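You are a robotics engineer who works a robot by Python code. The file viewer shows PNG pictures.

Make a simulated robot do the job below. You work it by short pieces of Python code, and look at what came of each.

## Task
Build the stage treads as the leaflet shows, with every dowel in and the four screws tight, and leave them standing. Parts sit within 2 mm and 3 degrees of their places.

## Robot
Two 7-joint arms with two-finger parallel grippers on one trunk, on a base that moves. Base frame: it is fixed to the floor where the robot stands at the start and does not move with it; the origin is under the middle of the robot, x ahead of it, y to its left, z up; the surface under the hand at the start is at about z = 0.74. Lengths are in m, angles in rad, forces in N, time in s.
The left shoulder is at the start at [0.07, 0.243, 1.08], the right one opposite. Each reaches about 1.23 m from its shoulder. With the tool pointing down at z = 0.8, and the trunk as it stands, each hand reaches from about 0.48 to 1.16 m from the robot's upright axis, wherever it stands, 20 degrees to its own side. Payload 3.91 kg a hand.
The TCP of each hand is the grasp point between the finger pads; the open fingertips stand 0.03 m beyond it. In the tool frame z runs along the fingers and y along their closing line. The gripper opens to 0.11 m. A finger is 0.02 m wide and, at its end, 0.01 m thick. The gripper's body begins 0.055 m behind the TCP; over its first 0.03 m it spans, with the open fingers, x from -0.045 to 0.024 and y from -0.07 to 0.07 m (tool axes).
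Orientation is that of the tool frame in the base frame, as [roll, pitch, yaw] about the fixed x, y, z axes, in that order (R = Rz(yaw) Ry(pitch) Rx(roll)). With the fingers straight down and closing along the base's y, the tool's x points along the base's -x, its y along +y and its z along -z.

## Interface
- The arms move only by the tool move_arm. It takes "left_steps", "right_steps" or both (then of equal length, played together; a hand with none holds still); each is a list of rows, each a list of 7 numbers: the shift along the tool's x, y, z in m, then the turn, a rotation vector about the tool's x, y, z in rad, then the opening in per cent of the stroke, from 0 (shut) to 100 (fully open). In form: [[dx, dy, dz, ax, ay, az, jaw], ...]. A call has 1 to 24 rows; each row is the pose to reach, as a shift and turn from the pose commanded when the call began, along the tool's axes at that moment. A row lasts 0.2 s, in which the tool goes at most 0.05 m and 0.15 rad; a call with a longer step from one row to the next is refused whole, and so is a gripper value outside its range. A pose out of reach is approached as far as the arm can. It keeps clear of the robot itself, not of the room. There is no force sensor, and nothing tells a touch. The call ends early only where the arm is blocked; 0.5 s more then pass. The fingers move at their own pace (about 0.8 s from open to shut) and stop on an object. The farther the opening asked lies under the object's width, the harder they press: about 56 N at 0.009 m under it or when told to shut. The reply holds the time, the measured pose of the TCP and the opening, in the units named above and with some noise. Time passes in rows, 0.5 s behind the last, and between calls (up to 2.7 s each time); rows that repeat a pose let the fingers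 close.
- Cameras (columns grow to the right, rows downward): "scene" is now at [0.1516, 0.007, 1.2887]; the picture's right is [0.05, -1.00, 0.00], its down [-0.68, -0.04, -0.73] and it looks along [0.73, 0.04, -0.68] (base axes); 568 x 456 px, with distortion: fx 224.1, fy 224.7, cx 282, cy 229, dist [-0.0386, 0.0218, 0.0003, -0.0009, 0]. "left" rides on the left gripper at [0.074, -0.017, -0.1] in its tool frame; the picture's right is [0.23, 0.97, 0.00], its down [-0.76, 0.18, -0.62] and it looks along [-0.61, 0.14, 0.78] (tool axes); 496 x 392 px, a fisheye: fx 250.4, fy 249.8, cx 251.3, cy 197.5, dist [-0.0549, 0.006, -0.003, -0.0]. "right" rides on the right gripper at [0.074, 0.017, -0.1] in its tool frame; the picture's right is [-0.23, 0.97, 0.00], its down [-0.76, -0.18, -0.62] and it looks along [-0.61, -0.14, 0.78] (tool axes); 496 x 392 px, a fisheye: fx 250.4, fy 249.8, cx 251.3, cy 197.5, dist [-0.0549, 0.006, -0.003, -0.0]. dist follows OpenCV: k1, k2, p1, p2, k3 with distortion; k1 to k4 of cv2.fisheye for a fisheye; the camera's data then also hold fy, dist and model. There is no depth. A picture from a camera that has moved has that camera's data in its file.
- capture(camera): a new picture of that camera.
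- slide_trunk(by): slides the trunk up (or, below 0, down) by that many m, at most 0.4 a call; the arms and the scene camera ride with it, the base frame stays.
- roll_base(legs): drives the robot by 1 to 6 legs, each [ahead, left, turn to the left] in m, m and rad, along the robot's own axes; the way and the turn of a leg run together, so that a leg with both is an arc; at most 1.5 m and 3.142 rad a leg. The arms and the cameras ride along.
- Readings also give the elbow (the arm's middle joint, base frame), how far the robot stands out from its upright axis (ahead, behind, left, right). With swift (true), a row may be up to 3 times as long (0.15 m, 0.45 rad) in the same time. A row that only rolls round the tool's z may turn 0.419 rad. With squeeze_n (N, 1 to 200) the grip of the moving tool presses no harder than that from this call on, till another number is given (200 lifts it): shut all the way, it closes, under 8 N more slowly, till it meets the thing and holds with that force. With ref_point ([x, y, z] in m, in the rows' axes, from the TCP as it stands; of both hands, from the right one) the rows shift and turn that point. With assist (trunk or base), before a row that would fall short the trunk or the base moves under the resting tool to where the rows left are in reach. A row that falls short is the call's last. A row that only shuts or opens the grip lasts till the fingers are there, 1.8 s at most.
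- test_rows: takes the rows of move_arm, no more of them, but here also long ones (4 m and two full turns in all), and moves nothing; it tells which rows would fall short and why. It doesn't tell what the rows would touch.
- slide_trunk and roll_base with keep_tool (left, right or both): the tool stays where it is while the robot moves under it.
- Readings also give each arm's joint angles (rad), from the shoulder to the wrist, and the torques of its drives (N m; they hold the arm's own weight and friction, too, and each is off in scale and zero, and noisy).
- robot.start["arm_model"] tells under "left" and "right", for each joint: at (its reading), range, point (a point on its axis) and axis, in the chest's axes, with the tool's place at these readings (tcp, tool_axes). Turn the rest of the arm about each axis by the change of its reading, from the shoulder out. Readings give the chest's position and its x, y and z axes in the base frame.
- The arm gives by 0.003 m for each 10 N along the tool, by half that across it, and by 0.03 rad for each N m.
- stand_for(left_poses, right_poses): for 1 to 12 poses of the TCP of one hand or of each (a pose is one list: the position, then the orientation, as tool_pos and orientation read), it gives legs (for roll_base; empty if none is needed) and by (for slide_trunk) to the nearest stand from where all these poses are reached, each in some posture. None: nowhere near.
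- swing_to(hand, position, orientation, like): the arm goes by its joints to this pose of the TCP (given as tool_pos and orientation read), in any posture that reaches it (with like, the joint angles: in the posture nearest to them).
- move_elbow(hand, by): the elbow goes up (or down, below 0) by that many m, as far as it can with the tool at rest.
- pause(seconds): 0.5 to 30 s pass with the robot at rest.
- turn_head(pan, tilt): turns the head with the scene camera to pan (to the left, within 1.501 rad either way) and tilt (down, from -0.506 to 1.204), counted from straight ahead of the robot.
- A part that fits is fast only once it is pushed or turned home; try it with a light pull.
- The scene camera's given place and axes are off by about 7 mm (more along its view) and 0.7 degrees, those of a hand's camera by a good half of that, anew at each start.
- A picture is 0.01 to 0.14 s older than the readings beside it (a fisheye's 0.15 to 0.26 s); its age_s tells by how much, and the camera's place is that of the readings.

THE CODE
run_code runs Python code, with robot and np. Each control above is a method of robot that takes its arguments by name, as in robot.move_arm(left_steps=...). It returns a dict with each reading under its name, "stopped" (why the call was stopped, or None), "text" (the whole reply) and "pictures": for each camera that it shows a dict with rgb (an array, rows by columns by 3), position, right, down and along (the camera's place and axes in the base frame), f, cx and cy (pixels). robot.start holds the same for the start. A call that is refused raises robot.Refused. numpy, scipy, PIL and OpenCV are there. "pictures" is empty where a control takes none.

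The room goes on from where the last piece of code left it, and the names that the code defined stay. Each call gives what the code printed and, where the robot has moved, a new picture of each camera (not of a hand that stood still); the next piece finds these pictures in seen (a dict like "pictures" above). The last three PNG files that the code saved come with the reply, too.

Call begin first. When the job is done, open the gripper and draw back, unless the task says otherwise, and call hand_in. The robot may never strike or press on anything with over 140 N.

Request:
begin()

```text
The code runs in /workdir/runs/start0.
clock: 0.0
left_tool_pos: [0.7104, 0.372, 1.0867]
left_orientation: [-3.139, -0.002, -3.141]
left_gripper_width: 0.1101
left_joint angles: [1.466, 1.025, -1.028, 1.887, 1.655, -2.012, 0.864]
left_joint torques: [41.48, 5.34, 20.08, 4.39, 0.0, 0.24, 0.34]
left_elbow: [0.3789, 0.6875, 1.0687]
right_tool_pos: [0.7294, -0.1201, 1.0379]
right_orientation: [-3.14, -0.001, -3.141]
right_gripper_width: 0.1098
right_joint angles: [1.398, 0.62, -1.045, 1.873, 1.55, -2.014, 1.208]
right_joint torques: [41.15, 3.56, 19.12, 6.32, 0.34, 0.53, 0.46]
right_elbow: [0.5255, -0.5288, 1.0213]
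trunk travel left (down, up): [-0.525, 0.415]
robot x, y, heading: [0.0026, 0.0023, -0.002]
stands out: [0.789, 0.27, 0.786, 0.623]
chest position: [0.0108, 0.0018, 1.0798]
chest axes: [[1.0, 0.0, -0.0097], [0.0, 1.0, -0.0016], [0.0097, 0.0016, 1.0]]
head pan, tilt: [0.054, 0.742]
at 0 s; pictures: scene, right, left
```

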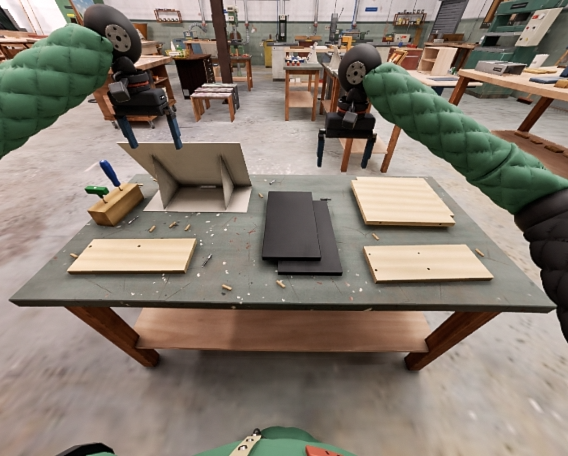

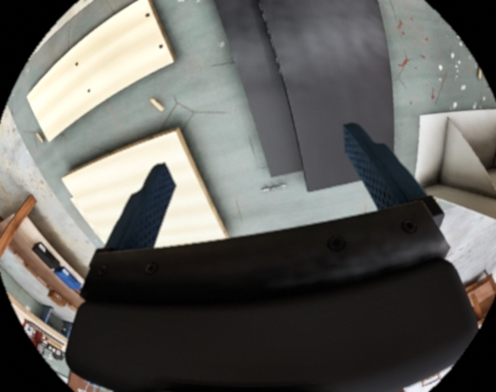

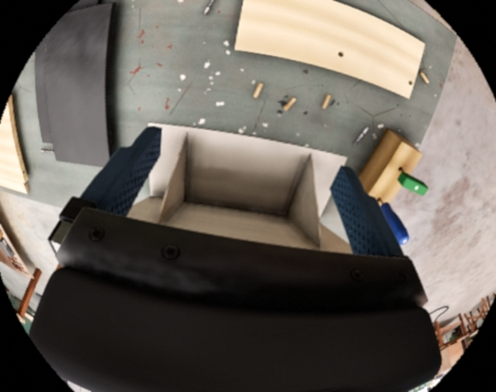

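```python
import os, json
from PIL import Image
print(os.getcwd(), os.listdir('.'))
for k,v in robot.start.items():
    if k not in ('pictures','text'): print(k, v)
for c,p in robot.start['pictures'].items():
    print(c, {k:(v if k!='rgb' else v.shape) for k,v in p.items()})
im=Image.fromarray(robot.start['pictures']['scene']['rgb']).crop((0,120,568,330)).resize((568*3,210*3),Image.LANCZOS); im.save('a.png')
print([m for m in dir(robot) if not m.startswith('_')])
```

```text
/workdir/runs/start0 ['now.json', '.link', '.new', '.mark', '.shown', 'printed.txt', 'pics']
stopped None
clock 0.0
left_tool_pos [0.7104, 0.372, 1.0867]
left_orientation [-3.139, -0.002, -3.141]
left_gripper_width 0.1101
left_joint angles [1.466, 1.025, -1.028, 1.887, 1.655, -2.012, 0.864]
left_joint torques [41.48, 5.34, 20.08, 4.39, 0.0, 0.24, 0.34]
left_elbow [0.3789, 0.6875, 1.0687]
right_tool_pos [0.7294, -0.1201, 1.0379]
right_orientation [-3.14, -0.001, -3.141]
right_gripper_width 0.1098
right_joint angles [1.398, 0.62, -1.045, 1.873, 1.55, -2.014, 1.208]
right_joint torques [41.15, 3.56, 19.12, 6.32, 0.34, 0.53, 0.46]
right_elbow [0.5255, -0.5288, 1.0213]
trunk travel left (down, up) [-0.525, 0.415]
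robot x, y, heading [0.0026, 0.0023, -0.002]
stands out [0.789, 0.27, 0.786, 0.623]
chest position [0.0108, 0.0018, 1.0798]
chest axes [[1.0, 0.0, -0.0097], [0.0, 1.0, -0.0016], [0.0097, 0.0016, 1.0]]
head pan, tilt [0.054, 0.742]
arm_model {'left': {'at': [1.46538, 1.02468, -1.02835, 1.886, 1.65544, -2.01271, 0.86411], 'range': [[-1.15192, 2.96706], [-0.40143, 2.56563], [-2.56563, 2.56563], [0.03491, 2.51327], [-2.86234, 2.86234], [-2.00713, 2.00713], [-3.00197, 3.00197]], 'point': [[0.0595, 0.1541, 0.0016], [0.0595, 0.2407, 0.0017], [0.1434, 0.3794, -0.0061], [0.368, 0.6864, -0.0079], [0.4877, 0.6014, 0.0652], [0.6843, 0.3677, 0.2133], [0.6853, 0.3679, 0.1583]], 'axis': [[0.0, -1.0, -0.0016], [0.0956, -0.0016, 0.9954], [-0.517, -0.8546, 0.0482], [0.3573, -0.2667, -0.8951], [-0.5792, 0.6885, -0.4364], [-0.7602, -0.6495, -0.0156], [-0.0182, -0.0027, 0.9998]], 'slides': [False, False, False, False, False, False, False], 'tcp': [0.6878, 0.3682, 0.0234], 'tool_axes': [[-0.9998, -0.0002, -0.0182], [-0.0003, 1.0, 0.0027], [0.0182, 0.0027, -0.9998]]}, 'right': {'at': [1.39888, 0.62046, -1.04458, 1.87274, 1.54915, -2.01394, 1.20829], 'range': [[-1.15192, 2.96706], [-0.40143, 2.56563], [-2.56563, 2.56563], [0.03491, 2.51327], [-2.86234, 2.86234], [-2.00713, 2.00713], [-3.00197, 3.00197]], 'point': [[0.0595, -0.1576, 0.0011], [0.0595, -0.2443, 0.0009], [0.1898, -0.3385, -0.0205], [0.5152, -0.5324, -0.0552], [0.5999, -0.4105, 0.0144], [0.7059, -0.124, 0.1624], [0.7069, -0.1239, 0.1074]], 'axis': [[0.0, -1.0, -0.0016], [-0.1615, 0.0016, -0.9869], [0.803, -0.5811, -0.1323], [-0.1485, -0.4101, 0.8999], [0.3123, 0.8439, 0.4361], [0.9349, -0.3546, 0.0167], [0.0186, 0.0018, -0.9998]], 'slides': [False, False, False, False, False, False, False], 'tcp': [0.7094, -0.1236, -0.0276], 'tool_axes':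 [[-0.9998, 0.0, -0.0186], [0.0, 1.0, 0.0018], [0.0186, 0.0018, -0.9998]]}}
scene {'position': array([0.1516, 0.007 , 1.2887]), 'right': array([ 0.0549, -0.9985,  0.0011]), 'down': array([-0.6821, -0.0383, -0.7303]), 'along': array([ 0.7292,  0.0393, -0.6831]), 'f': 224.1, 'cx': 282.0, 'cy': 229.0, 'fy': 224.7, 'dist': array([-0.0386,  0.0218,  0.0003, -0.0009,  0.    ]), 'model': 'radial', 'age_s': 0.092, 'rgb': (456, 568, 3)}
right {'position': array([ 0.6557, -0.1036,  1.1381]), 'right': array([ 0.2281,  0.9737, -0.0013]), 'down': array([ 0.7603, -0.1773,  0.6248]), 'along': array([ 0.6081, -0.1435, -0.7808]), 'f': 250.4, 'cx': 251.3, 'cy': 197.5, 'fy': 249.8, 'dist': array([-0.0549,  0.006 , -0.003 , -0.    ]), 'model': 'fisheye', 'age_s': 0.166, 'rgb': (392, 496, 3)}
left {'position': array([0.6359, 0.3541, 1.1879]), 'right': array([-2.269e-01,  9.739e-01, -5.000e-04]), 'down': array([0.7615, 0.1777, 0.6233]), 'along': array([ 0.6071,  0.141 , -0.782 ]), 'f': 250.4, 'cx': 251.3, 'cy': 197.5, 'fy': 249.8, 'dist': array([-0.0549,  0.006 , -0.003 , -0.    ]), 'model': 'fisheye', 'age_s': 0.224, 'rgb': (392, 496, 3)}
['Refused', 'start']
at 0 s; pictures: a.png
```

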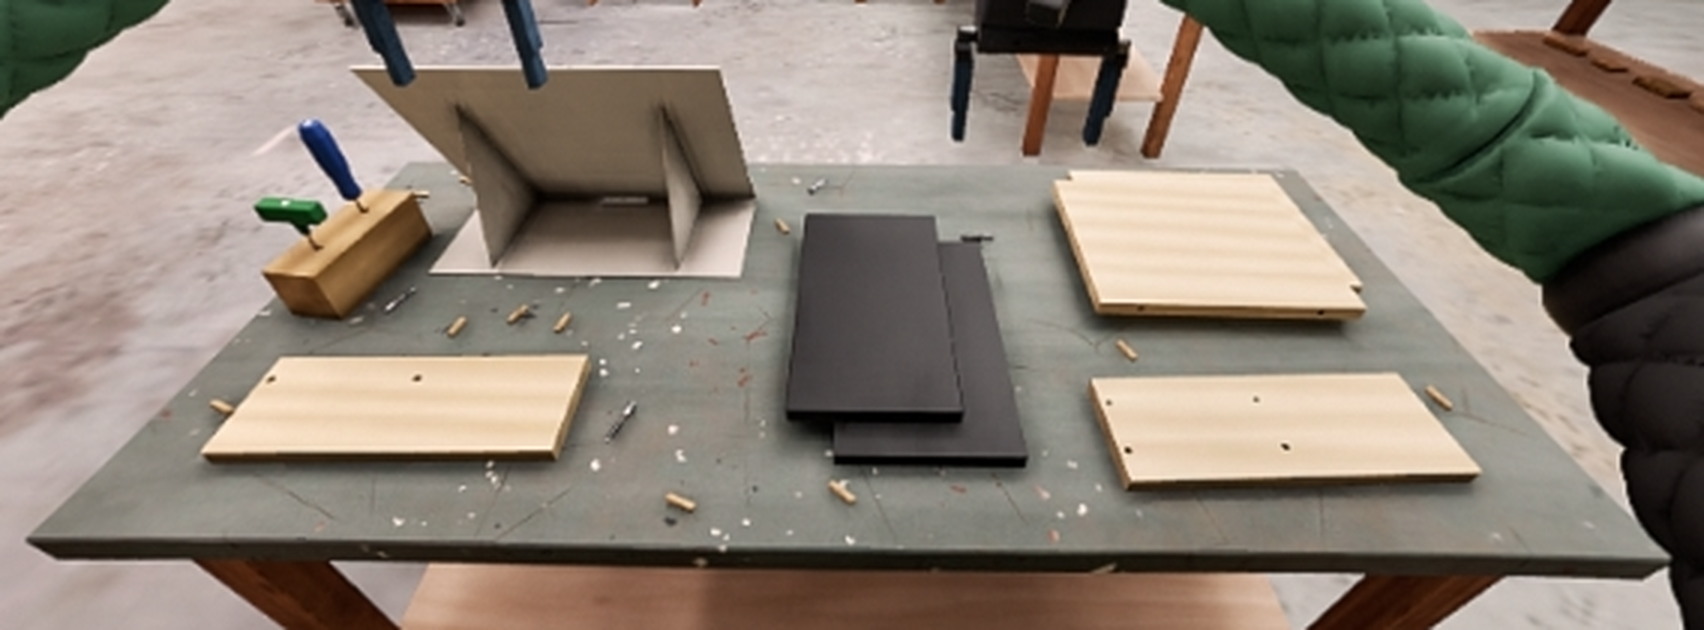

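```python
import time
lib = r'''
import numpy as np, cv2, time
from PIL import Image, ImageDraw
from scipy.spatial.transform import Rotation as Rot
from scipy.optimize import least_squares
np.set_printoptions(precision=4, suppress=True, linewidth=160)
A=np.array
def rpy2R(o): return Rot.from_euler('xyz',o).as_matrix()
def R2rpy(R): return Rot.from_matrix(R).as_euler('xyz')
def rv(v): return Rot.from_rotvec(v).as_matrix()
def Rx(a): return rv([a,0,0])
def Ry(a): return rv([0,a,0])
def Rz(a): return rv([0,0,a])
def lg(R): return Rot.from_matrix(R).as_rotvec()
def unit(v): v=A(v,float); return v/np.linalg.norm(v)
RDOWN=A([[-1,0,0],[0,1,0],[0,0,-1.]])
def down(yaw): return Rz(yaw)@RDOWN
def frame(z,y):
    z=unit(z); y=A(y,float); y=unit(y-z*(y@z)); return np.c_[np.cross(y,z),y,z]
def camR(p):
    M=np.c_[p['right'],p['down'],p['along']]
    u,s,vt=np.linalg.svd(M); return u@vt
def Kof(p): return A([[p['f'],0,p['cx']],[0,p['fy'],p['cy']],[0,0,1.]])
def proj(p,X):
    X=np.atleast_2d(A(X,float)); Xc=(X-p['position'])@camR(p)
    if p['model']=='fisheye':
        r=np.hypot(Xc[:,0],Xc[:,1])+1e-12; th=np.arctan2(r,Xc[:,2]); k=p['dist']
        td=th*(1+k[0]*th**2+k[1]*th**4+k[2]*th**6+k[3]*th**8)
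        return np.c_[p['f']*td*Xc[:,0]/r+p['cx'],p['fy']*td*Xc[:,1]/r+p['cy']]
    x=Xc[:,0]/Xc[:,2]; y=Xc[:,1]/Xc[:,2]; k1,k2,p1,p2,k3=p['dist']; r2=x*x+y*y
    d=1+k1*r2+k2*r2**2+k3*r2**3
    xd=x*d+2*p1*x*y+p2*(r2+2*x*x); yd=y*d+p1*(r2+2*y*y)+2*p2*x*y
    return np.c_[p['f']*xd+p['cx'],p['fy']*yd+p['cy']]
def rays(p,uv):
    uv=np.atleast_2d(A(uv,float))
    if p['model']=='fisheye':
        x=(uv[:,0]-p['cx'])/p['f']; y=(uv[:,1]-p['cy'])/p['fy']; td=np.hypot(x,y)+1e-12; th=td.copy(); k=p['dist']
        for i in range(20): th=td/(1+k[0]*th**2+k[1]*th**4+k[2]*th**6+k[3]*th**8)
        d=np.c_[np.sin(th)*x/td,np.sin(th)*y/td,np.cos(th)]
    else:
        n=cv2.undistortPointsIter(uv.reshape(-1,1,2),Kof(p),A(p['dist'],float),None,None,(3,50,1e-9)).reshape(-1,2)
        d=np.c_[n,np.ones(len(n))]; d/=np.linalg.norm(d,axis=1)[:,None]
    return d@camR(p).T
def onz(p,uv,z):
    d=rays(p,uv); t=(z-p['position'][2])/d[:,2]; return p['position']+d*t[:,None]
def onplane(p,uv,p0,n):
    d=rays(p,uv); t=((A(p0)-p['position'])@A(n))/(d@A(n)); return p['position']+d*t[:,None]
def tri(obs):
    M=np.zeros((3,3)); b=np.zeros(3)
    for p,uv in obs:
        d=rays(p,uv)[0]; P=np.eye(3)-np.outer(d,d); M+=P; b+=P@p['position']
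    X=np.linalg.solve(M,b); return X,[np.round(proj(p,X)[0]-A(uv),2) for p,uv in obs]
def rect(p,o,ex,ey,w,h,res,interp=cv2.INTER_CUBIC):
    # picture of the plane through o (centre); columns along ex, rows along ey
    nx=int(round(w/res)); ny=int(round(h/res))
    u,v=np.meshgrid((np.arange(nx)-nx/2)*res,(np.arange(ny)-ny/2)*res)
    X=A(o)+u[...,None]*A(ex)+v[...,None]*A(ey)
    uv=proj(p,X.reshape(-1,3)).reshape(ny,nx,2).astype(np.float32)
    return cv2.remap(p['rgb'],uv[...,0],uv[...,1],interp)
def save(a,n='a.png'): (a if isinstance(a,Image.Image) else Image.fromarray(a)).save(n)
def topview(p,c,z,w,h,res,grid=0.05,name=None):
    # up = +x, left = +y
    im=Image.fromarray(rect(p,[c[0],c[1],z],[0,-1,0],[-1,0,0],w,h,res)); d=ImageDraw.Draw(im); nx,ny=im.size
    if grid:
        for y in np.arange(np.ceil((c[1]-w/2)/grid),np.floor((c[1]+w/2)/grid)+1)*grid:
            u=nx/2-(y-c[1])/res; d.line([u,0,u,8],fill=(255,0,0)); d.text((u+2,8),'%.3f'%y,fill=(255,0,0))
            for x in np.arange(np.ceil((c[0]-h/2)/grid),np.floor((c[0]+h/2)/grid)+1)*grid:
                v=ny/2-(x-c[0])/res; d.line([u-2,v,u+2,v],fill=(255,0,0)); d.line([u,v-2,u,v+2],fill=(255,0,0))
        for x in np.arange(np.ceil((c[0]-h/2)/grid),np.floor((c[0]+h/2)/grid)+1)*grid:
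            v=ny/2-(x-c[0])/res; d.line([0,v,8,v],fill=(255,0,0)); d.text((10,v-5),'%.3f'%x,fill=(255,0,0))
    if name: im.save(name)
    return im
def crop(p,box,s=4,name=None,pts=None,tick=10):
    rgb=p['rgb'] if isinstance(p,dict) else p
    x0,y0,x1,y1=[int(round(b)) for b in box]
    im=Image.fromarray(rgb).crop((x0,y0,x1,y1)).resize(((x1-x0)*s,(y1-y0)*s),Image.BICUBIC); d=ImageDraw.Draw(im)
    if tick:
        for x in range(-(-x0//tick)*tick,x1,tick):
            u=(x-x0+.5)*s; d.line([u,0,u,5],fill=(255,0,0)); d.text((u-8,6),str(x),fill=(255,0,0))
        for y in range(-(-y0//tick)*tick,y1,tick):
            v=(y-y0+.5)*s; d.line([0,v,5,v],fill=(255,0,0)); d.text((7,v-5),str(y),fill=(255,0,0))
    if pts is not None:
        for q in np.atleast_2d(pts):
            u=(q[0]-x0+.5)*s; v=(q[1]-y0+.5)*s; d.line([u-4,v,u+4,v],fill=(0,255,255)); d.line([u,v-4,u,v+4],fill=(0,255,255))
    if name: im.save(name)
    return im
def hcat(ims,name=None):
    ims=[i if isinstance(i,Image.Image) else Image.fromarray(i) for i in ims]
    o=Image.new('RGB',(sum(i.size[0] for i in ims),max(i.size[1] for i in ims))); x=0
    for i in ims: o.paste(i,(x,0)); x+=i.size[0]
    if name: o.save(name)
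    return o
def vcat(ims,name=None):
    ims=[i if isinstance(i,Image.Image) else Image.fromarray(i) for i in ims]
    o=Image.new('RGB',(max(i.size[0] for i in ims),sum(i.size[1] for i in ims))); y=0
    for i in ims: o.paste(i,(0,y)); y+=i.size[1]
    if name: o.save(name)
    return o
'''
open('lib.py','w').write(lib); exec(lib)
S0=robot.start['pictures']['scene']
topview(S0,(0.75,0),0.74,1.6,0.9,0.001,0.1,'a.png')
print(open('now.json').read()[:1500]); print(os.listdir('pics'))
```

```text
{"scene": "pics/001_scene", "right": "pics/001_right", "left": "pics/001_left"}
['001_scene.png', '001_right.png', '000_scene.png', '000_left.json', '001_right.json', '000_left.png', '000_scene.json', '000_right.png', '001_left.png', '001_left.json', '001_scene.json', '000_right.json']
at 0 s; pictures: a.png
```

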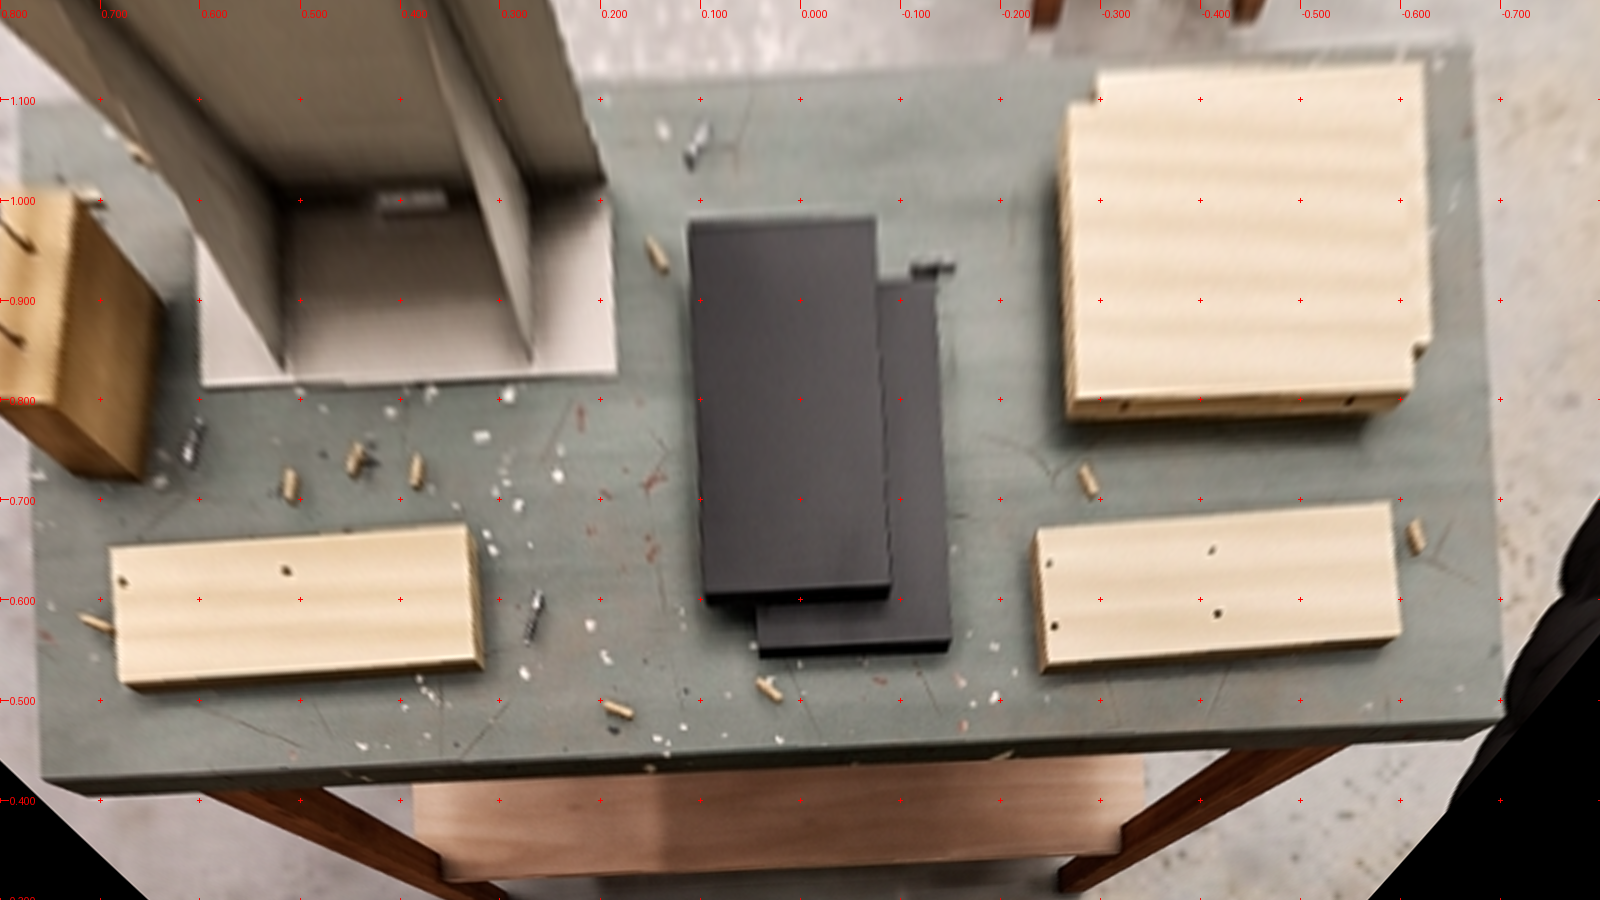

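```python
lib2 = r'''
AM=robot.start['arm_model']
ST={'r':robot.start}
def upd(r): ST['r']=r; return r
def pose(h,r=None):
    r=r or ST['r']; return A(r[h+'_tool_pos']),rpy2R(r[h+'_orientation'])
def chest(r=None):
    r=r or ST['r']; M=A(r['chest axes']).T; u,s,vt=np.linalg.svd(M); return A(r['chest position']),u@vt
def fkc(h,q,full=False):
    m=AM[h]; R=np.eye(3); t=np.zeros(3); pts=[]; axs=[]
    for i in range(7):
        a=unit(m['axis'][i]); p=A(m['point'][i]); pts.append(R@p+t); axs.append(R@a)
        Ri=rv(a*(q[i]-m['at'][i])); t=R@(p-Ri@p)+t; R=R@Ri
    M=A(m['tool_axes']).T; u,s,vt=np.linalg.svd(M)
    P=R@A(m['tcp'])+t; RR=R@(u@vt)
    return (P,RR,A(pts),A(axs)) if full else (P,RR)
def fk(h,q,ch=None,full=False):
    c,C=ch or chest(); P,R,pts,axs=fkc(h,q,True)
    return (c+C@P,C@R,c+pts@C.T,axs@C.T) if full else (c+C@P,C@R)
def jac(h,q,ch=None):
    P,R,pts,axs=fk(h,q,ch,True); return np.r_[np.cross(axs,P-pts).T,axs.T]
def Q(h,r=None): return A((r or ST['r'])[h+'_joint angles'])
def ik(h,P,R,q0=None,ch=None,margin=0.03,it=80):
    q=A(Q(h) if q0 is None else q0,float); rg=A(AM[h]['range']); lo=rg[:,0]+margin; hi=rg[:,1]-margin; q=np.clip(q,lo,hi); ch=ch or chest()
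    for i in range(it):
        p,r,pts,axs=fk(h,q,ch,True); e=np.r_[P-p,0.3*lg(R@r.T)]
        if np.linalg.norm(e)<2e-5: break
        J=np.r_[np.cross(axs,p-pts).T,0.3*axs.T]; free=np.ones(7,bool)
        for k in range(4):
            Jf=J*free; dq=Jf.T@np.linalg.solve(Jf@Jf.T+1e-4*np.eye(6),e)
            bad=((q<=lo+1e-9)&(dq<0))|((q>=hi-1e-9)&(dq>0))
            if not bad.any(): break
            free&=~bad
        m=np.abs(dq).max()
        if m>0.3: dq*=0.3/m
        q=np.clip(q+dq,lo,hi)
    return q,np.linalg.norm(e)
def ikall(h,P,R,ch=None,n=30,margin=0.03,seed=0):
    rg=A(AM[h]['range']); g=np.random.default_rng(seed); out=[]
    for i in range(n):
        q,e=ik(h,P,R,g.uniform(rg[:,0],rg[:,1]) if i else None,ch,margin)
        if e<3e-4: out.append(q)
    return out
def marg(h,q):
    rg=A(AM[h]['range']); return np.minimum(q-rg[:,0],rg[:,1]-q)
'''
open('lib2.py','w').write(lib2); exec(lib2)
rs=[robot.pause(seconds=0.5) for i in range(6)]
for r in rs: print(r['left_tool_pos'],r['left_orientation'],r['left_joint angles'],r['left_joint torques'],r['left_gripper_width'],r['chest position'], r['robot x, y, heading'])
upd(rs[-1]); print(rs[-1]['text'])
print(fk('left',Q('left')),fk('right',Q('right')))
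c=robot.capture(camera='left'); print(c.keys(), c['text'])
```

```text
[0.7105, 0.372, 1.0864] [-3.137, -0.002, -3.141] [1.464, 1.025, -1.028, 1.885, 1.656, -2.012, 0.864] [41.27, 6.02, 18.38, 2.73, 0.01, 0.23, 0.33] 0.1101 [0.0108, 0.0018, 1.0798] [0.0026, 0.0023, -0.002]
[0.7105, 0.372, 1.0864] [-3.137, -0.002, -3.141] [1.464, 1.025, -1.028, 1.885, 1.656, -2.012, 0.864] [41.51, 5.44, 18.62, 2.07, 0.07, 0.21, 0.3] 0.1101 [0.0108, 0.0018, 1.0798] [0.0026, 0.0023, -0.002]
[0.7105, 0.372, 1.0865] [-3.137, -0.002, -3.141] [1.464, 1.025, -1.028, 1.885, 1.656, -2.012, 0.864] [41.35, 5.48, 19.12, 2.41, -0.44, 0.35, 0.26] 0.1101 [0.0108, 0.0018, 1.0798] [0.0026, 0.0023, -0.002]
[0.7105, 0.372, 1.0865] [-3.137, -0.002, -3.141] [1.464, 1.025, -1.028, 1.885, 1.656, -2.012, 0.864] [40.21, 4.99, 20.32, 3.5, -0.55, 0.03, 0.42] 0.1101 [0.0108, 0.0018, 1.0798] [0.0026, 0.0023, -0.002]
[0.7105, 0.372, 1.0865] [-3.137, -0.002, -3.141] [1.464, 1.025, -1.028, 1.885, 1.656, -2.012, 0.864] [41.78, 5.82, 19.58, 2.97, -0.3, -0.03, 0.25] 0.1101 [0.0108, 0.0018, 1.0798] [0.0026, 0.0023, -0.002]
[0.7105, 0.372, 1.0864] [-3.137, -0.002, -3.141] [1.464, 1.025, -1.028, 1.885, 1.656, -2.012, 0.864] [41.91, 4.76, 20.87, 2.91, -0.11, 0.31, 0.24] 0.1101 [0.0108, 0.0018, 1.0798] [0.0026, 0.0023, -0.002]
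clock: 3.1
left_tool_pos: [0.7105, 0.372, 1.0864]
left_orientation: [-3.137, -0.002, -3.141]
left_gripper_width: 0.1101
left_joint angles: [1.464, 1.025, -1.028, 1.885, 1.656, -2.012, 0.864]
left_joint torques: [41.91, 4.76, 20.87, 2.91, -0.11, 0.31, 0.24]
left_elbow: [0.3786, 0.6878, 1.0653]
right_tool_pos: [0.7296, -0.1202, 1.0375]
right_orientation: [-3.14, -0.002, -3.141]
right_gripper_width: 0.1098
right_joint angles: [1.398, 0.62, -1.045, 1.871, 1.548, -2.014, 1.208]
right_joint torques: [40.87, 3.61, 19.02, 6.11, 0.37, 0.59, 0.48]
right_elbow: [0.5255, -0.5288, 1.0213]
trunk travel left (down, up): [-0.525, 0.415]
robot x, y, heading: [0.0026, 0.0023, -0.002]
stands out: [0.79, 0.27, 0.786, 0.622]
chest position: [0.0108, 0.0018, 1.0798]
chest axes: [[1.0, 0.0, -0.0097], [0.0, 1.0, -0.0016], [0.0097, 0.0016, 1.0]]
head pan, tilt: [0.054, 0.742]
(array([0.6991, 0.3704, 1.0953]), array([[-1.    , -0.0011,  0.0072],
       [-0.0011,  1.    , -0.0003],
       [-0.0072, -0.0003, -1.    ]])) (array([ 0.7206, -0.1219,  1.0447]), array([[-1.    ,  0.0013,  0.008 ],
       [ 0.0013,  1.    , -0.0002],
       [-0.008 , -0.0002, -1.    ]]))
dict_keys(['stopped', 'text', 'taken', 'pictures']) taken
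at 3 s; pictures: scene
```

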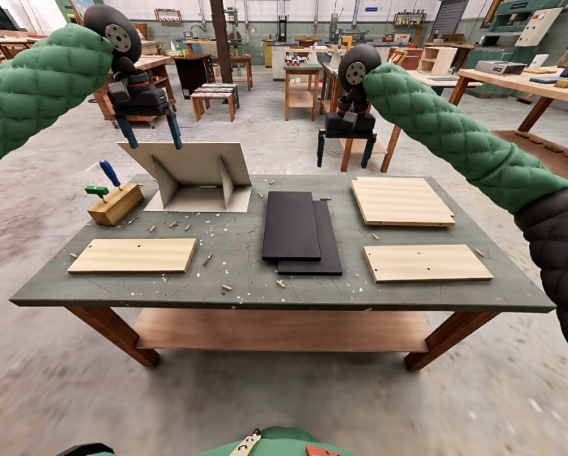

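```python
print(onplane(S0,[(240,142)],[0,0.195,0],[0,1,0]), onplane(S0,[(117,142)],[0,0.61,0],[0,1,0]))
print(onz(S0,[(251,186),(247,212),(143,211)],0.745))
print(onplane(S0,[(103,161)],[0,0.72,0],[0,1,0]))
for dz in (0,0.15,0.3):
  c,C=chest(); ch=(c+[0,0,dz],C)
  for x in (1.05,1.1,1.15,1.2):
    for tilt in (0,0.35):
        R=Ry(tilt)@down(np.pi)
        s=ikall('left',A([x,0.4,1.05]),R,ch,n=10)
        print(dz,x,tilt,R[:,2].round(2),len(s), s[0].round(2) if s else '')
```

```text
[[0.9153 0.195  0.9795]] [[0.8723 0.61   0.9899]]
[[1.0047 0.1922 0.745 ]
 [0.8202 0.1787 0.745 ]
 [0.8046 0.5886 0.745 ]]
[[0.8928 0.72   0.908 ]]
0 1.05 0 [ 0.  0. -1.] 5 [ 1.49 -0.07  0.76  0.68 -0.85 -1.97  2.71]
0 1.05 0.35 [-0.34  0.   -0.94] 0 
0 1.1 0 [ 0.  0. -1.] 0 
0 1.1 0.35 [-0.34  0.   -0.94] 0 
0 1.15 0 [ 0.  0. -1.] 0 
0 1.15 0.35 [-0.34  0.   -0.94] 0 
0 1.2 0 [ 0.  0. -1.] 0 
0 1.2 0.35 [-0.34  0.   -0.94] 0 
0.15 1.05 0 [ 0.  0. -1.] 5 [ 1.21  0.11  0.15  0.77 -0.11 -1.98  2.94]
0.15 1.05 0.35 [-0.34  0.   -0.94] 0 
0.15 1.1 0 [ 0.  0. -1.] 5 [ 1.47  0.13  0.17  0.23 -0.15 -1.7   2.97]
0.15 1.1 0.35 [-0.34  0.   -0.94] 0 
0.15 1.15 0 [ 0.  0. -1.] 0 
0.15 1.15 0.35 [-0.34  0.   -0.94] 0 
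0.15 1.2 0 [ 0.  0. -1.] 0 
0.15 1.2 0.35 [-0.34  0.   -0.94] 0 
0.3 1.05 0 [ 0.  0. -1.] 5 [ 1.09  0.13  0.1   0.7  -0.03 -1.8   2.97]
0.3 1.05 0.35 [-0.34  0.   -0.94] 0 
0.3 1.1 0 [ 0.  0. -1.] 0 
0.3 1.1 0.35 [-0.34  0.   -0.94] 0 
0.3 1.15 0 [ 0.  0. -1.] 0 
0.3 1.15 0.35 [-0.34  0.   -0.94] 0 
0.3 1.2 0 [ 0.  0. -1.] 0 
0.3 1.2 0.35 [-0.34  0.   -0.94] 0
at 3 s; pictures: none, as the robot has not moved
```

```python
def cap(c): return robot.capture(camera=c)['pictures'][c]
ims=[]; PP=[]
for pan,tilt in ((1.3,0.7),(0.6,0.5),(0,0.35),(-1.3,0.7)):
    upd(robot.turn_head(pan=pan,tilt=tilt)); p=cap('scene'); PP.append(p); ims.append(p['rgb'])
vcat([hcat(ims[:2]),hcat(ims[2:])],'a.png')
hcat([topview(PP[1],(1.5,0.8),0,4,4,0.006,0.5),topview(PP[2],(2,0.),0,4,4,0.006,0.5)],'b.png')
upd(robot.turn_head(pan=0,tilt=0.75));
```

```text
at 12 s; pictures: scene, a.png, b.png
```

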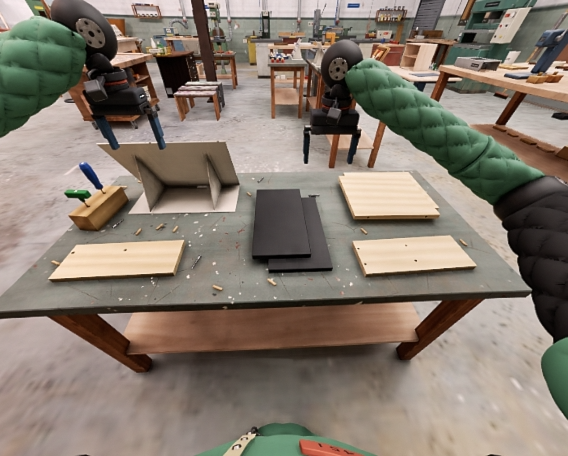

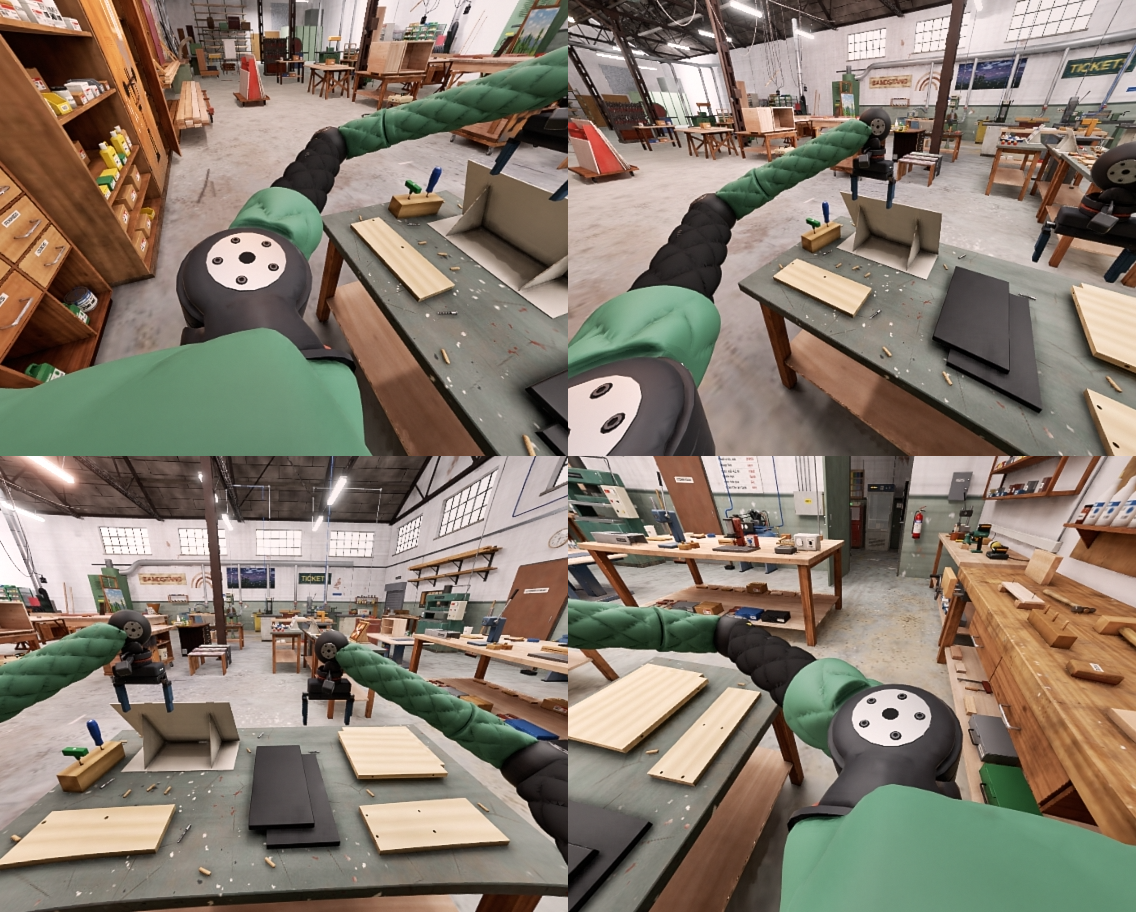

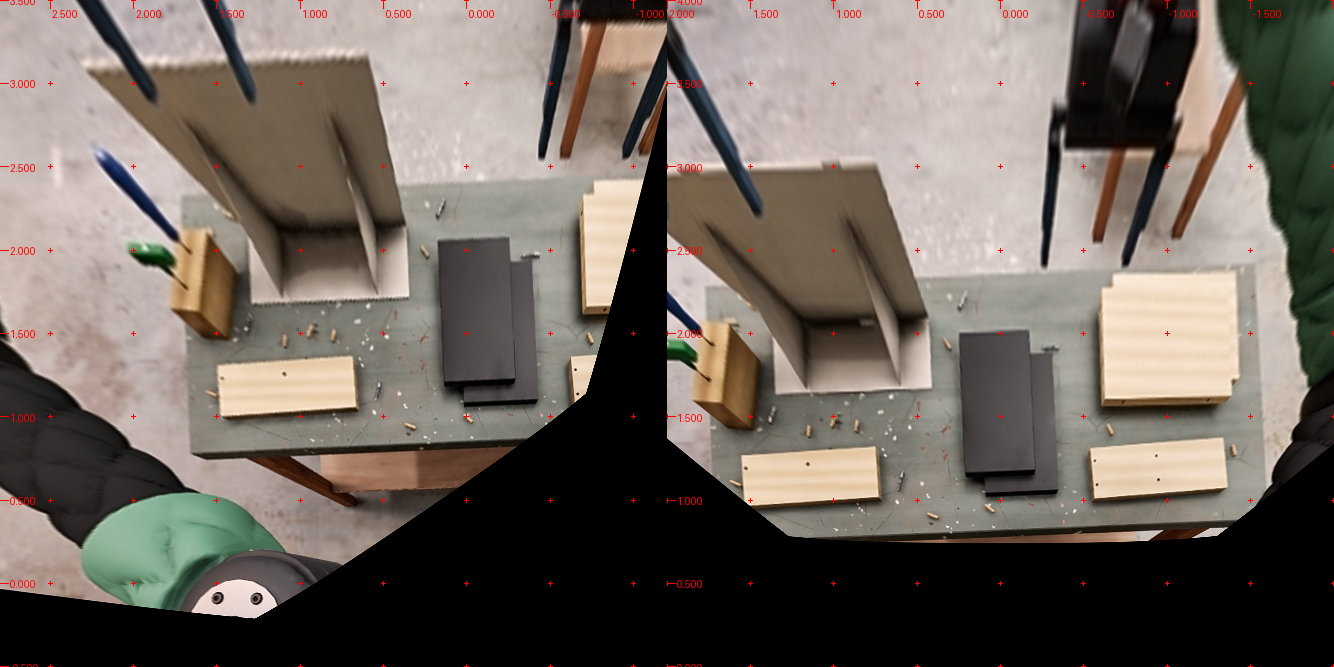

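```python
print(onz(PP[0],[(155,275),(170,170),(185,135),(95,360),(110,285),(210,135),(245,105),(375,105)],0))
print(onz(PP[3],[(380,205),(400,300),(245,188)],0))
print(onz(PP[2],[(367,260),(335,262),(225,215)],0))
topview(PP[0],(0.8,1.8),0,4,4,0.006,0.5,'a.png');
```

```text
[[-0.5436  1.3183  0.    ]
 [-0.6159  3.1246  0.    ]
 [-0.5035  4.576   0.    ]
 [-0.7702  0.7942  0.    ]
 [-0.8393  1.3105  0.    ]
 [-0.0644  4.4297  0.    ]
 [ 0.8943  6.6772  0.    ]
 [ 4.1461  5.6803  0.    ]]
[[-0.3942 -2.23    0.    ]
 [-0.4593 -1.0871  0.    ]
 [ 1.0861 -2.1531  0.    ]]
[[ 2.6088 -1.0516  0.    ]
 [ 2.5596 -0.6423  0.    ]
 [ 4.4862  1.1512  0.    ]]
at 12 s; pictures: a.png
```

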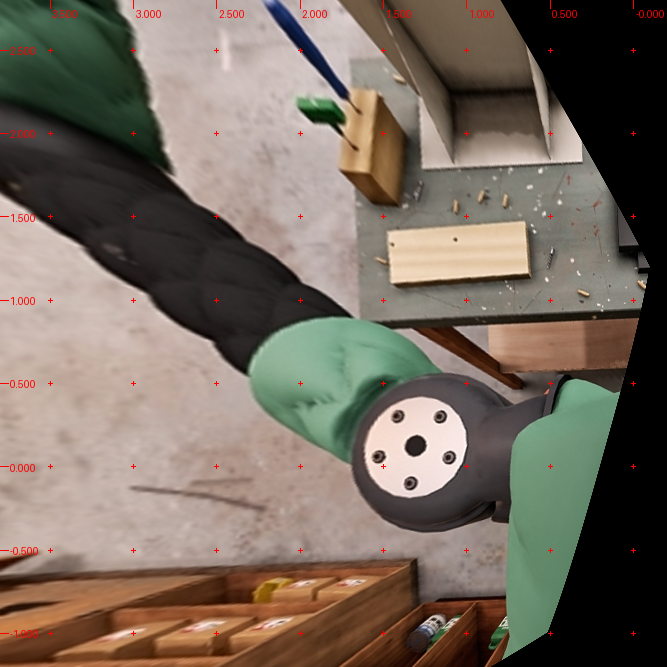

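```python
upd(robot.slide_trunk(by=0.15))
r=upd(robot.roll_base(legs=[[0,1.45,0],[0.9,0,0]])); print(r['text'])
upd(robot.turn_head(pan=-0.7,tilt=0.7));
```

```text
clock: 32.2
left_tool_pos: [1.632, 1.8087, 1.2374]
left_orientation: [-3.141, -0.001, 3.132]
left_gripper_width: 0.1101
left_joint angles: [1.463, 1.026, -1.025, 1.89, 1.656, -2.014, 0.867]
left_joint torques: [40.66, 4.97, 18.56, 2.38, -0.26, 0.13, 0.26]
left_elbow: [1.3028, 2.1263, 1.2147]
right_tool_pos: [1.6478, 1.3145, 1.1889]
right_orientation: [-3.141, -0.001, 3.13]
right_gripper_width: 0.1098
right_joint angles: [1.396, 0.621, -1.042, 1.876, 1.55, -2.016, 1.211]
right_joint torques: [40.8, 2.76, 19.13, 6.09, 0.38, 0.51, 0.44]
right_elbow: [1.4371, 0.9082, 1.1708]
trunk travel left (down, up): [-0.676, 0.264]
robot x, y, heading: [0.919, 1.4428, -0.009]
stands out: [0.79, 0.27, 0.787, 0.623]
chest position: [0.932, 1.4458, 1.2297]
chest axes: [[0.9999, -0.0107, -0.0101], [0.0107, 0.9999, -0.0016], [0.0101, 0.0015, 0.9999]]
head pan, tilt: [0.0, 0.75]
at 34 s; pictures: scene, right, left
```

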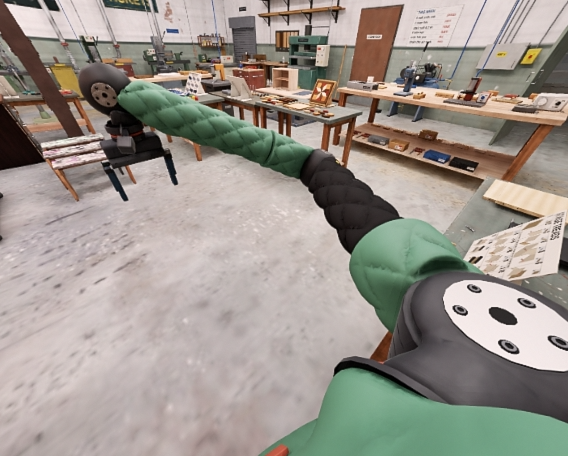

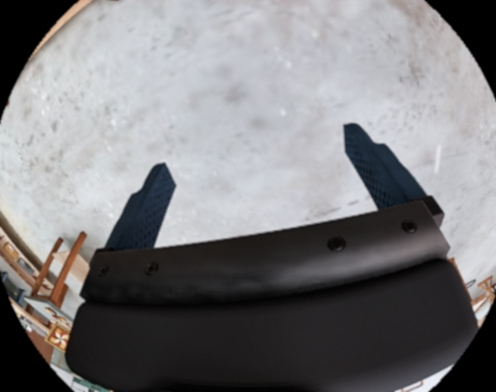

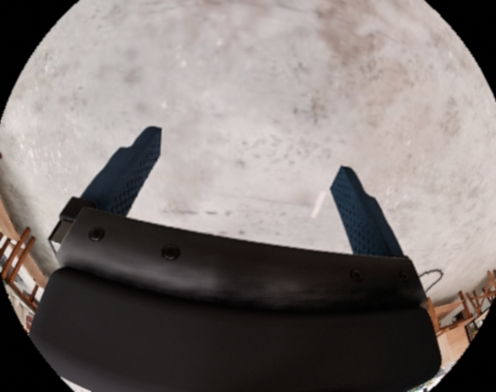

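```python
r=upd(robot.roll_base(legs=[[1.05,0,0],[0,0,-3.13],[0,1.05,0]])); print(r['stopped'],r['robot x, y, heading'],r['left_tool_pos'],r['right_tool_pos'])
upd(robot.turn_head(pan=0,tilt=0.55));
```

```text
None [1.9562, 0.3737, 3.103] [1.2308, 0.032, 1.2366] [1.2287, 0.5261, 1.1869]
at 60 s; pictures: scene, right, left
```

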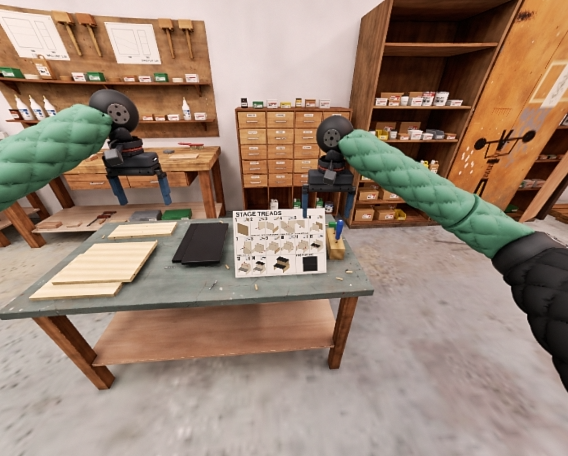

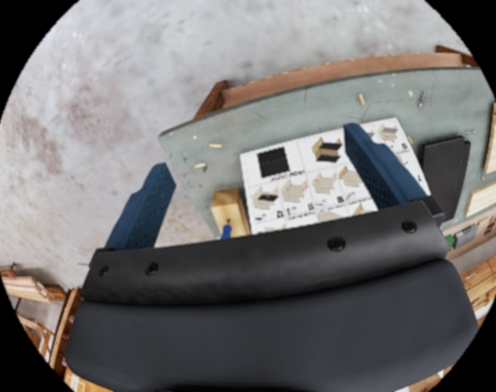

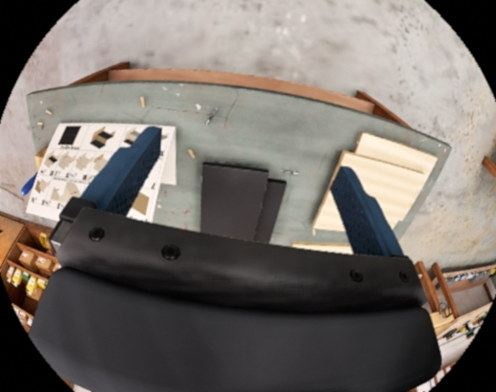

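```python
lib3 = r'''
CMD={}; JAW={'left':100,'right':100}
def sync(h=None):
    for k in ([h] if h else ['left','right']): CMD[k]=pose(k)
def cap(c): return robot.capture(camera=c)['pictures'][c]
TC={}
for h in ('left','right'):
    p=robot.start['pictures'][h]; P,R=pose(h,robot.start); TC[h]=(R.T@(p['position']-P),R.T@camR(p))
def interp(P0,R0,P1,R1,v,w,nmin=1):
    d=lg(R0.T@R1); n=int(max(nmin,np.ceil(np.linalg.norm(P1-P0)/v-1e-9),np.ceil(np.linalg.norm(d)/w-1e-9)))
    return [(P0+(P1-P0)*k/n,R0@rv(d*k/n)) for k in range(1,n+1)]
def rows_of(h,seq):
    P0,R0=CMD[h]; return [[float(x) for x in np.r_[R0.T@(P-P0),lg(R0.T@R),j]] for P,R,j in seq]
def play(seqs,quiet=False,**kw):
    # seqs: {hand:[(P,R,jaw),..]}
    n=max(len(s) for s in seqs.values()); seqs={h:list(s)+[s[-1]]*(n-len(s)) for h,s in seqs.items()}
    i=0
    while i<n:
        m=min(24,n-i)
        while m>1 and any(np.linalg.norm(lg(CMD[h][1].T@x[1]))>2.9 for h,s in seqs.items() for x in s[i:i+m]): m-=1
        r=upd(robot.move_arm(**{h+'_steps':rows_of(h,s[i:i+m]) for h,s in seqs.items()},**kw))
        for h,s in seqs.items(): CMD[h]=(A(s[i+m-1][0]),A(s[i+m-1][1])); JAW[h]=s[i+m-1][2]
        if r['stopped']:
            print('STOPPED:',r['stopped'])
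            for h in seqs: sync(h)
            return r
        i+=m
    return r
def err(h):
    P,R=pose(h); return (P-CMD[h][0])*1000, np.degrees(lg(R@CMD[h][1].T))
def st(h):
    P,R=pose(h); e=err(h); print(h,'P',P,'err mm',e[0].round(1),'deg',e[1].round(2),'w %.4f'%ST['r'][h+'_gripper_width'],'q',Q(h).round(2))
def mv(h,P=None,R=None,jaw=None,v=0.045,w=0.14,hold=0,**kw):
    P0,R0=CMD[h]; P=P0 if P is None else A(P,float); R=R0 if R is None else R; j=JAW[h] if jaw is None else jaw
    s=[(p,r,j) for p,r in interp(P0,R0,P,R,v,w)]; s+=[s[-1]]*hold
    return play({h:s},**kw)
def rel(h,d,**kw): return mv(h,CMD[h][0]+A(d,float),**kw)
def path(h,wps,v=0.045,w=0.14,**kw):
    P0,R0=CMD[h]; s=[]
    for x in wps:
        P=A(x[0],float); R=R0 if x[1] is None else x[1]; s+=[(p,r,JAW[h]) for p,r in interp(P0,R0,P,R,v,w)]; P0,R0=P,R
    return play({h:s},**kw)
def grip(h,width,**kw):
    return play({h:[(CMD[h][0],CMD[h][1],float(np.clip(width/0.11*100,0,100)))]},**kw)
def test(h,P,R=None):
    R=CMD[h][1] if R is None else R
    return robot.test_rows(**{h+'_steps':rows_of(h,[(A(P,float),R,JAW[h])])})['text']
def swing(h,P,R,like=None):
    kw={} if like is None else {'like':[float(x) for x in like]}
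    r=upd(robot.swing_to(hand=h,position=[float(x) for x in P],orientation=[float(x) for x in R2rpy(R)],**kw))
    if r['stopped']: print('STOPPED:',r['stopped'])
    sync(h); return r
def trunk(by,**kw):
    r=upd(robot.slide_trunk(by=float(by),**kw)); sync()
    if r['stopped']: print('STOPPED:',r['stopped'])
    return r
def roll(legs,**kw):
    r=upd(robot.roll_base(legs=[[float(x) for x in l] for l in legs],**kw)); sync()
    if r['stopped']: print('STOPPED:',r['stopped'])
    return r
def base(): return A(ST['r']['robot x, y, heading'])
def goto(x,y,th=None,**kw):
    b=base(); d=Rz(-b[2])@A([x-b[0],y-b[1],0]); legs=[]
    if np.linalg.norm(d)>0.003: legs.append([d[0],d[1],0])
    if th is not None:
        a=(th-b[2]+np.pi)%(2*np.pi)-np.pi
        if abs(a)>0.004: legs.append([0,0,a])
    if legs: roll(legs,**kw)
    print('base',base())
def lookP(h,X,R,dist,px=(250,100)):
    # TCP position so that X is seen at pixel px from dist
    p=dict(robot.start['pictures'][h]); Rc=R@TC[h][1]; p.update(right=Rc[:,0],down=Rc[:,1],along=Rc[:,2])
    d=rays(p,[px])[0]; return A(X)-d*dist-R@TC[h][0]
def wait(t=0.5): return upd(robot.pause(seconds=t))
'''
open('lib3.py','w').write(lib3); exec(lib3); sync()
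print(TC)
s=seen['scene']
print(onz(s,[(235,277),(327,273)],0.75))
print(tri([(s,(233,211)),(seen['left'],(150,224))]))
R=frame([-0.75,0,-0.66],[0,-1,0]); print(R)
P=lookP('right',[0.96,0.39,0.87],R,0.3,(255,110)); print(P, P+R@TC['right'][0])
print(test('right',P,R))
```

```text
{'left': (array([ 0.0747, -0.0181, -0.101 ]), array([[ 0.2263, -0.7604, -0.6088],
       [ 0.9741,  0.1757,  0.1427],
       [-0.0016, -0.6253,  0.7804]])), 'right': (array([ 0.0738,  0.0164, -0.1002]), array([[-0.2287, -0.7596, -0.6088],
       [ 0.9735, -0.1788, -0.1426],
       [-0.0005, -0.6253,  0.7804]]))}
[[1.0571 0.2019 0.75  ]
 [1.0476 0.6156 0.75  ]]
(array([0.915 , 0.1954, 0.9941]), [array([-1.17,  2.11]), array([-3.04,  3.75])])
[[ 0.6606  0.     -0.7507]
 [ 0.     -1.      0.    ]
 [-0.7507  0.     -0.6606]]
[1.1115 0.389  0.9768] [1.2354 0.3726 0.9876]
every row is in reach
at 60 s; pictures: scene
```

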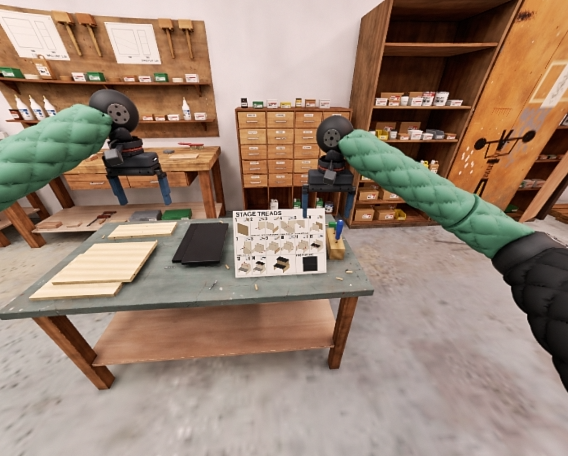

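```python
P=lookP('right',[0.98,0.40,0.87],R,0.3,(255,110))
mv('right',P,R); st('right'); wait(); p=cap('right'); crop(p,(0,0,496,250),3,'a.png',tick=50);
```

```text
right P [1.1329 0.4003 0.9791] err mm [1.4 1.3 2.3] deg [ 0.02 -0.07 -0.14] w 0.1098 q [ 1.31  0.53 -1.49  1.92  0.5  -1.42  1.4 ]
at 63 s; pictures: scene, right, a.png
```

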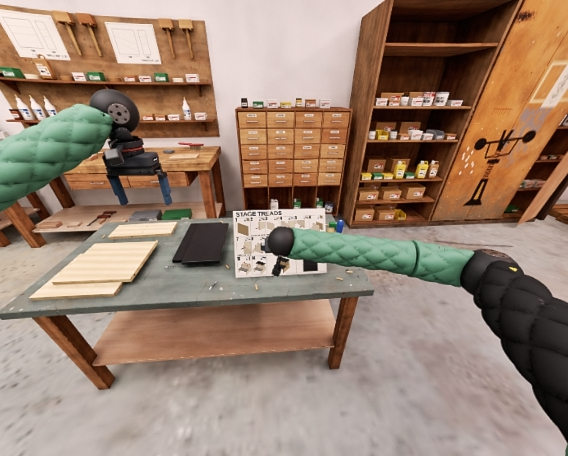

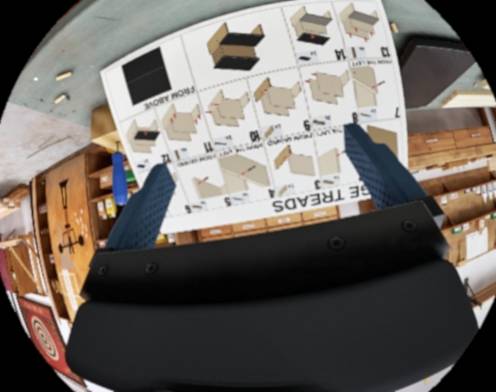

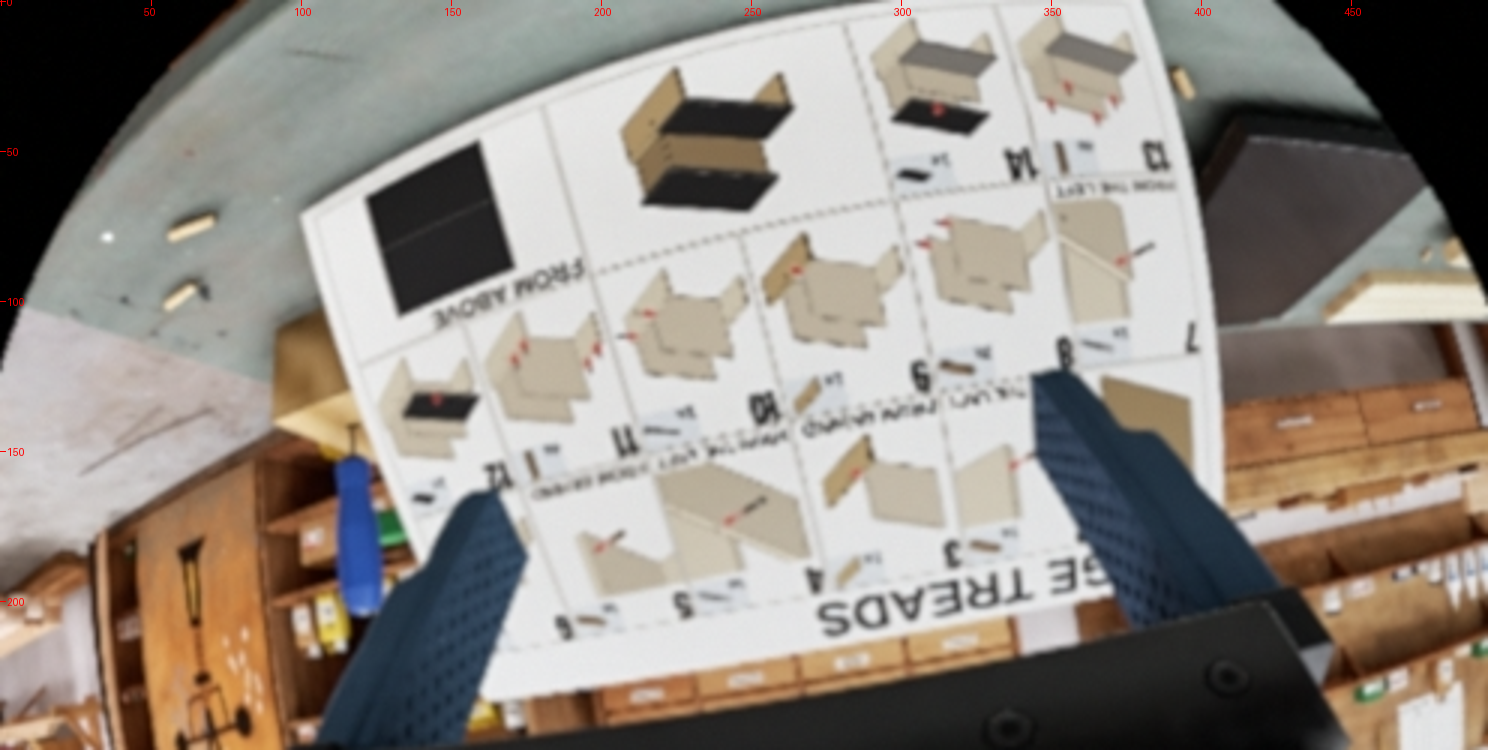

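```python
p1=p
BR=tri([(s,(327,272)),(p,(100,71))]); TR=tri([(s,(324,208.5)),(p,(162,233))]); print(BR,TR)
BL=tri([(s,(235,277)),(p,(379,-2))]); print(BL)
ex=unit([0.04,1,0]); ex=unit([-0.04,1,0])
ey=BR[0]-TR[0]; ey=unit(ey-ex*(ey@ex)); print(ey,np.linalg.norm(BR[0]-TR[0]))
LC=(BR[0]+TR[0])/2-ex*0.205; print(LC)
save(rect(p,LC,ex,ey,0.46,0.32,0.0004))
```

```text
(array([1.0099, 0.6264, 0.7267]), [array([ 0.05, -0.94]), array([-0.57, -2.32])]) (array([0.8838, 0.6045, 0.9973]), [array([-1.03, -0.78]), array([-3.15, -1.14])])
(array([1.0399, 0.1975, 0.7394]), [array([-0.19, -0.97]), array([-1.15, -2.69])])
[ 0.4241  0.017  -0.9054] 0.2993370701476861
[0.9551 0.4106 0.862 ]
at 63 s; pictures: a.png
```

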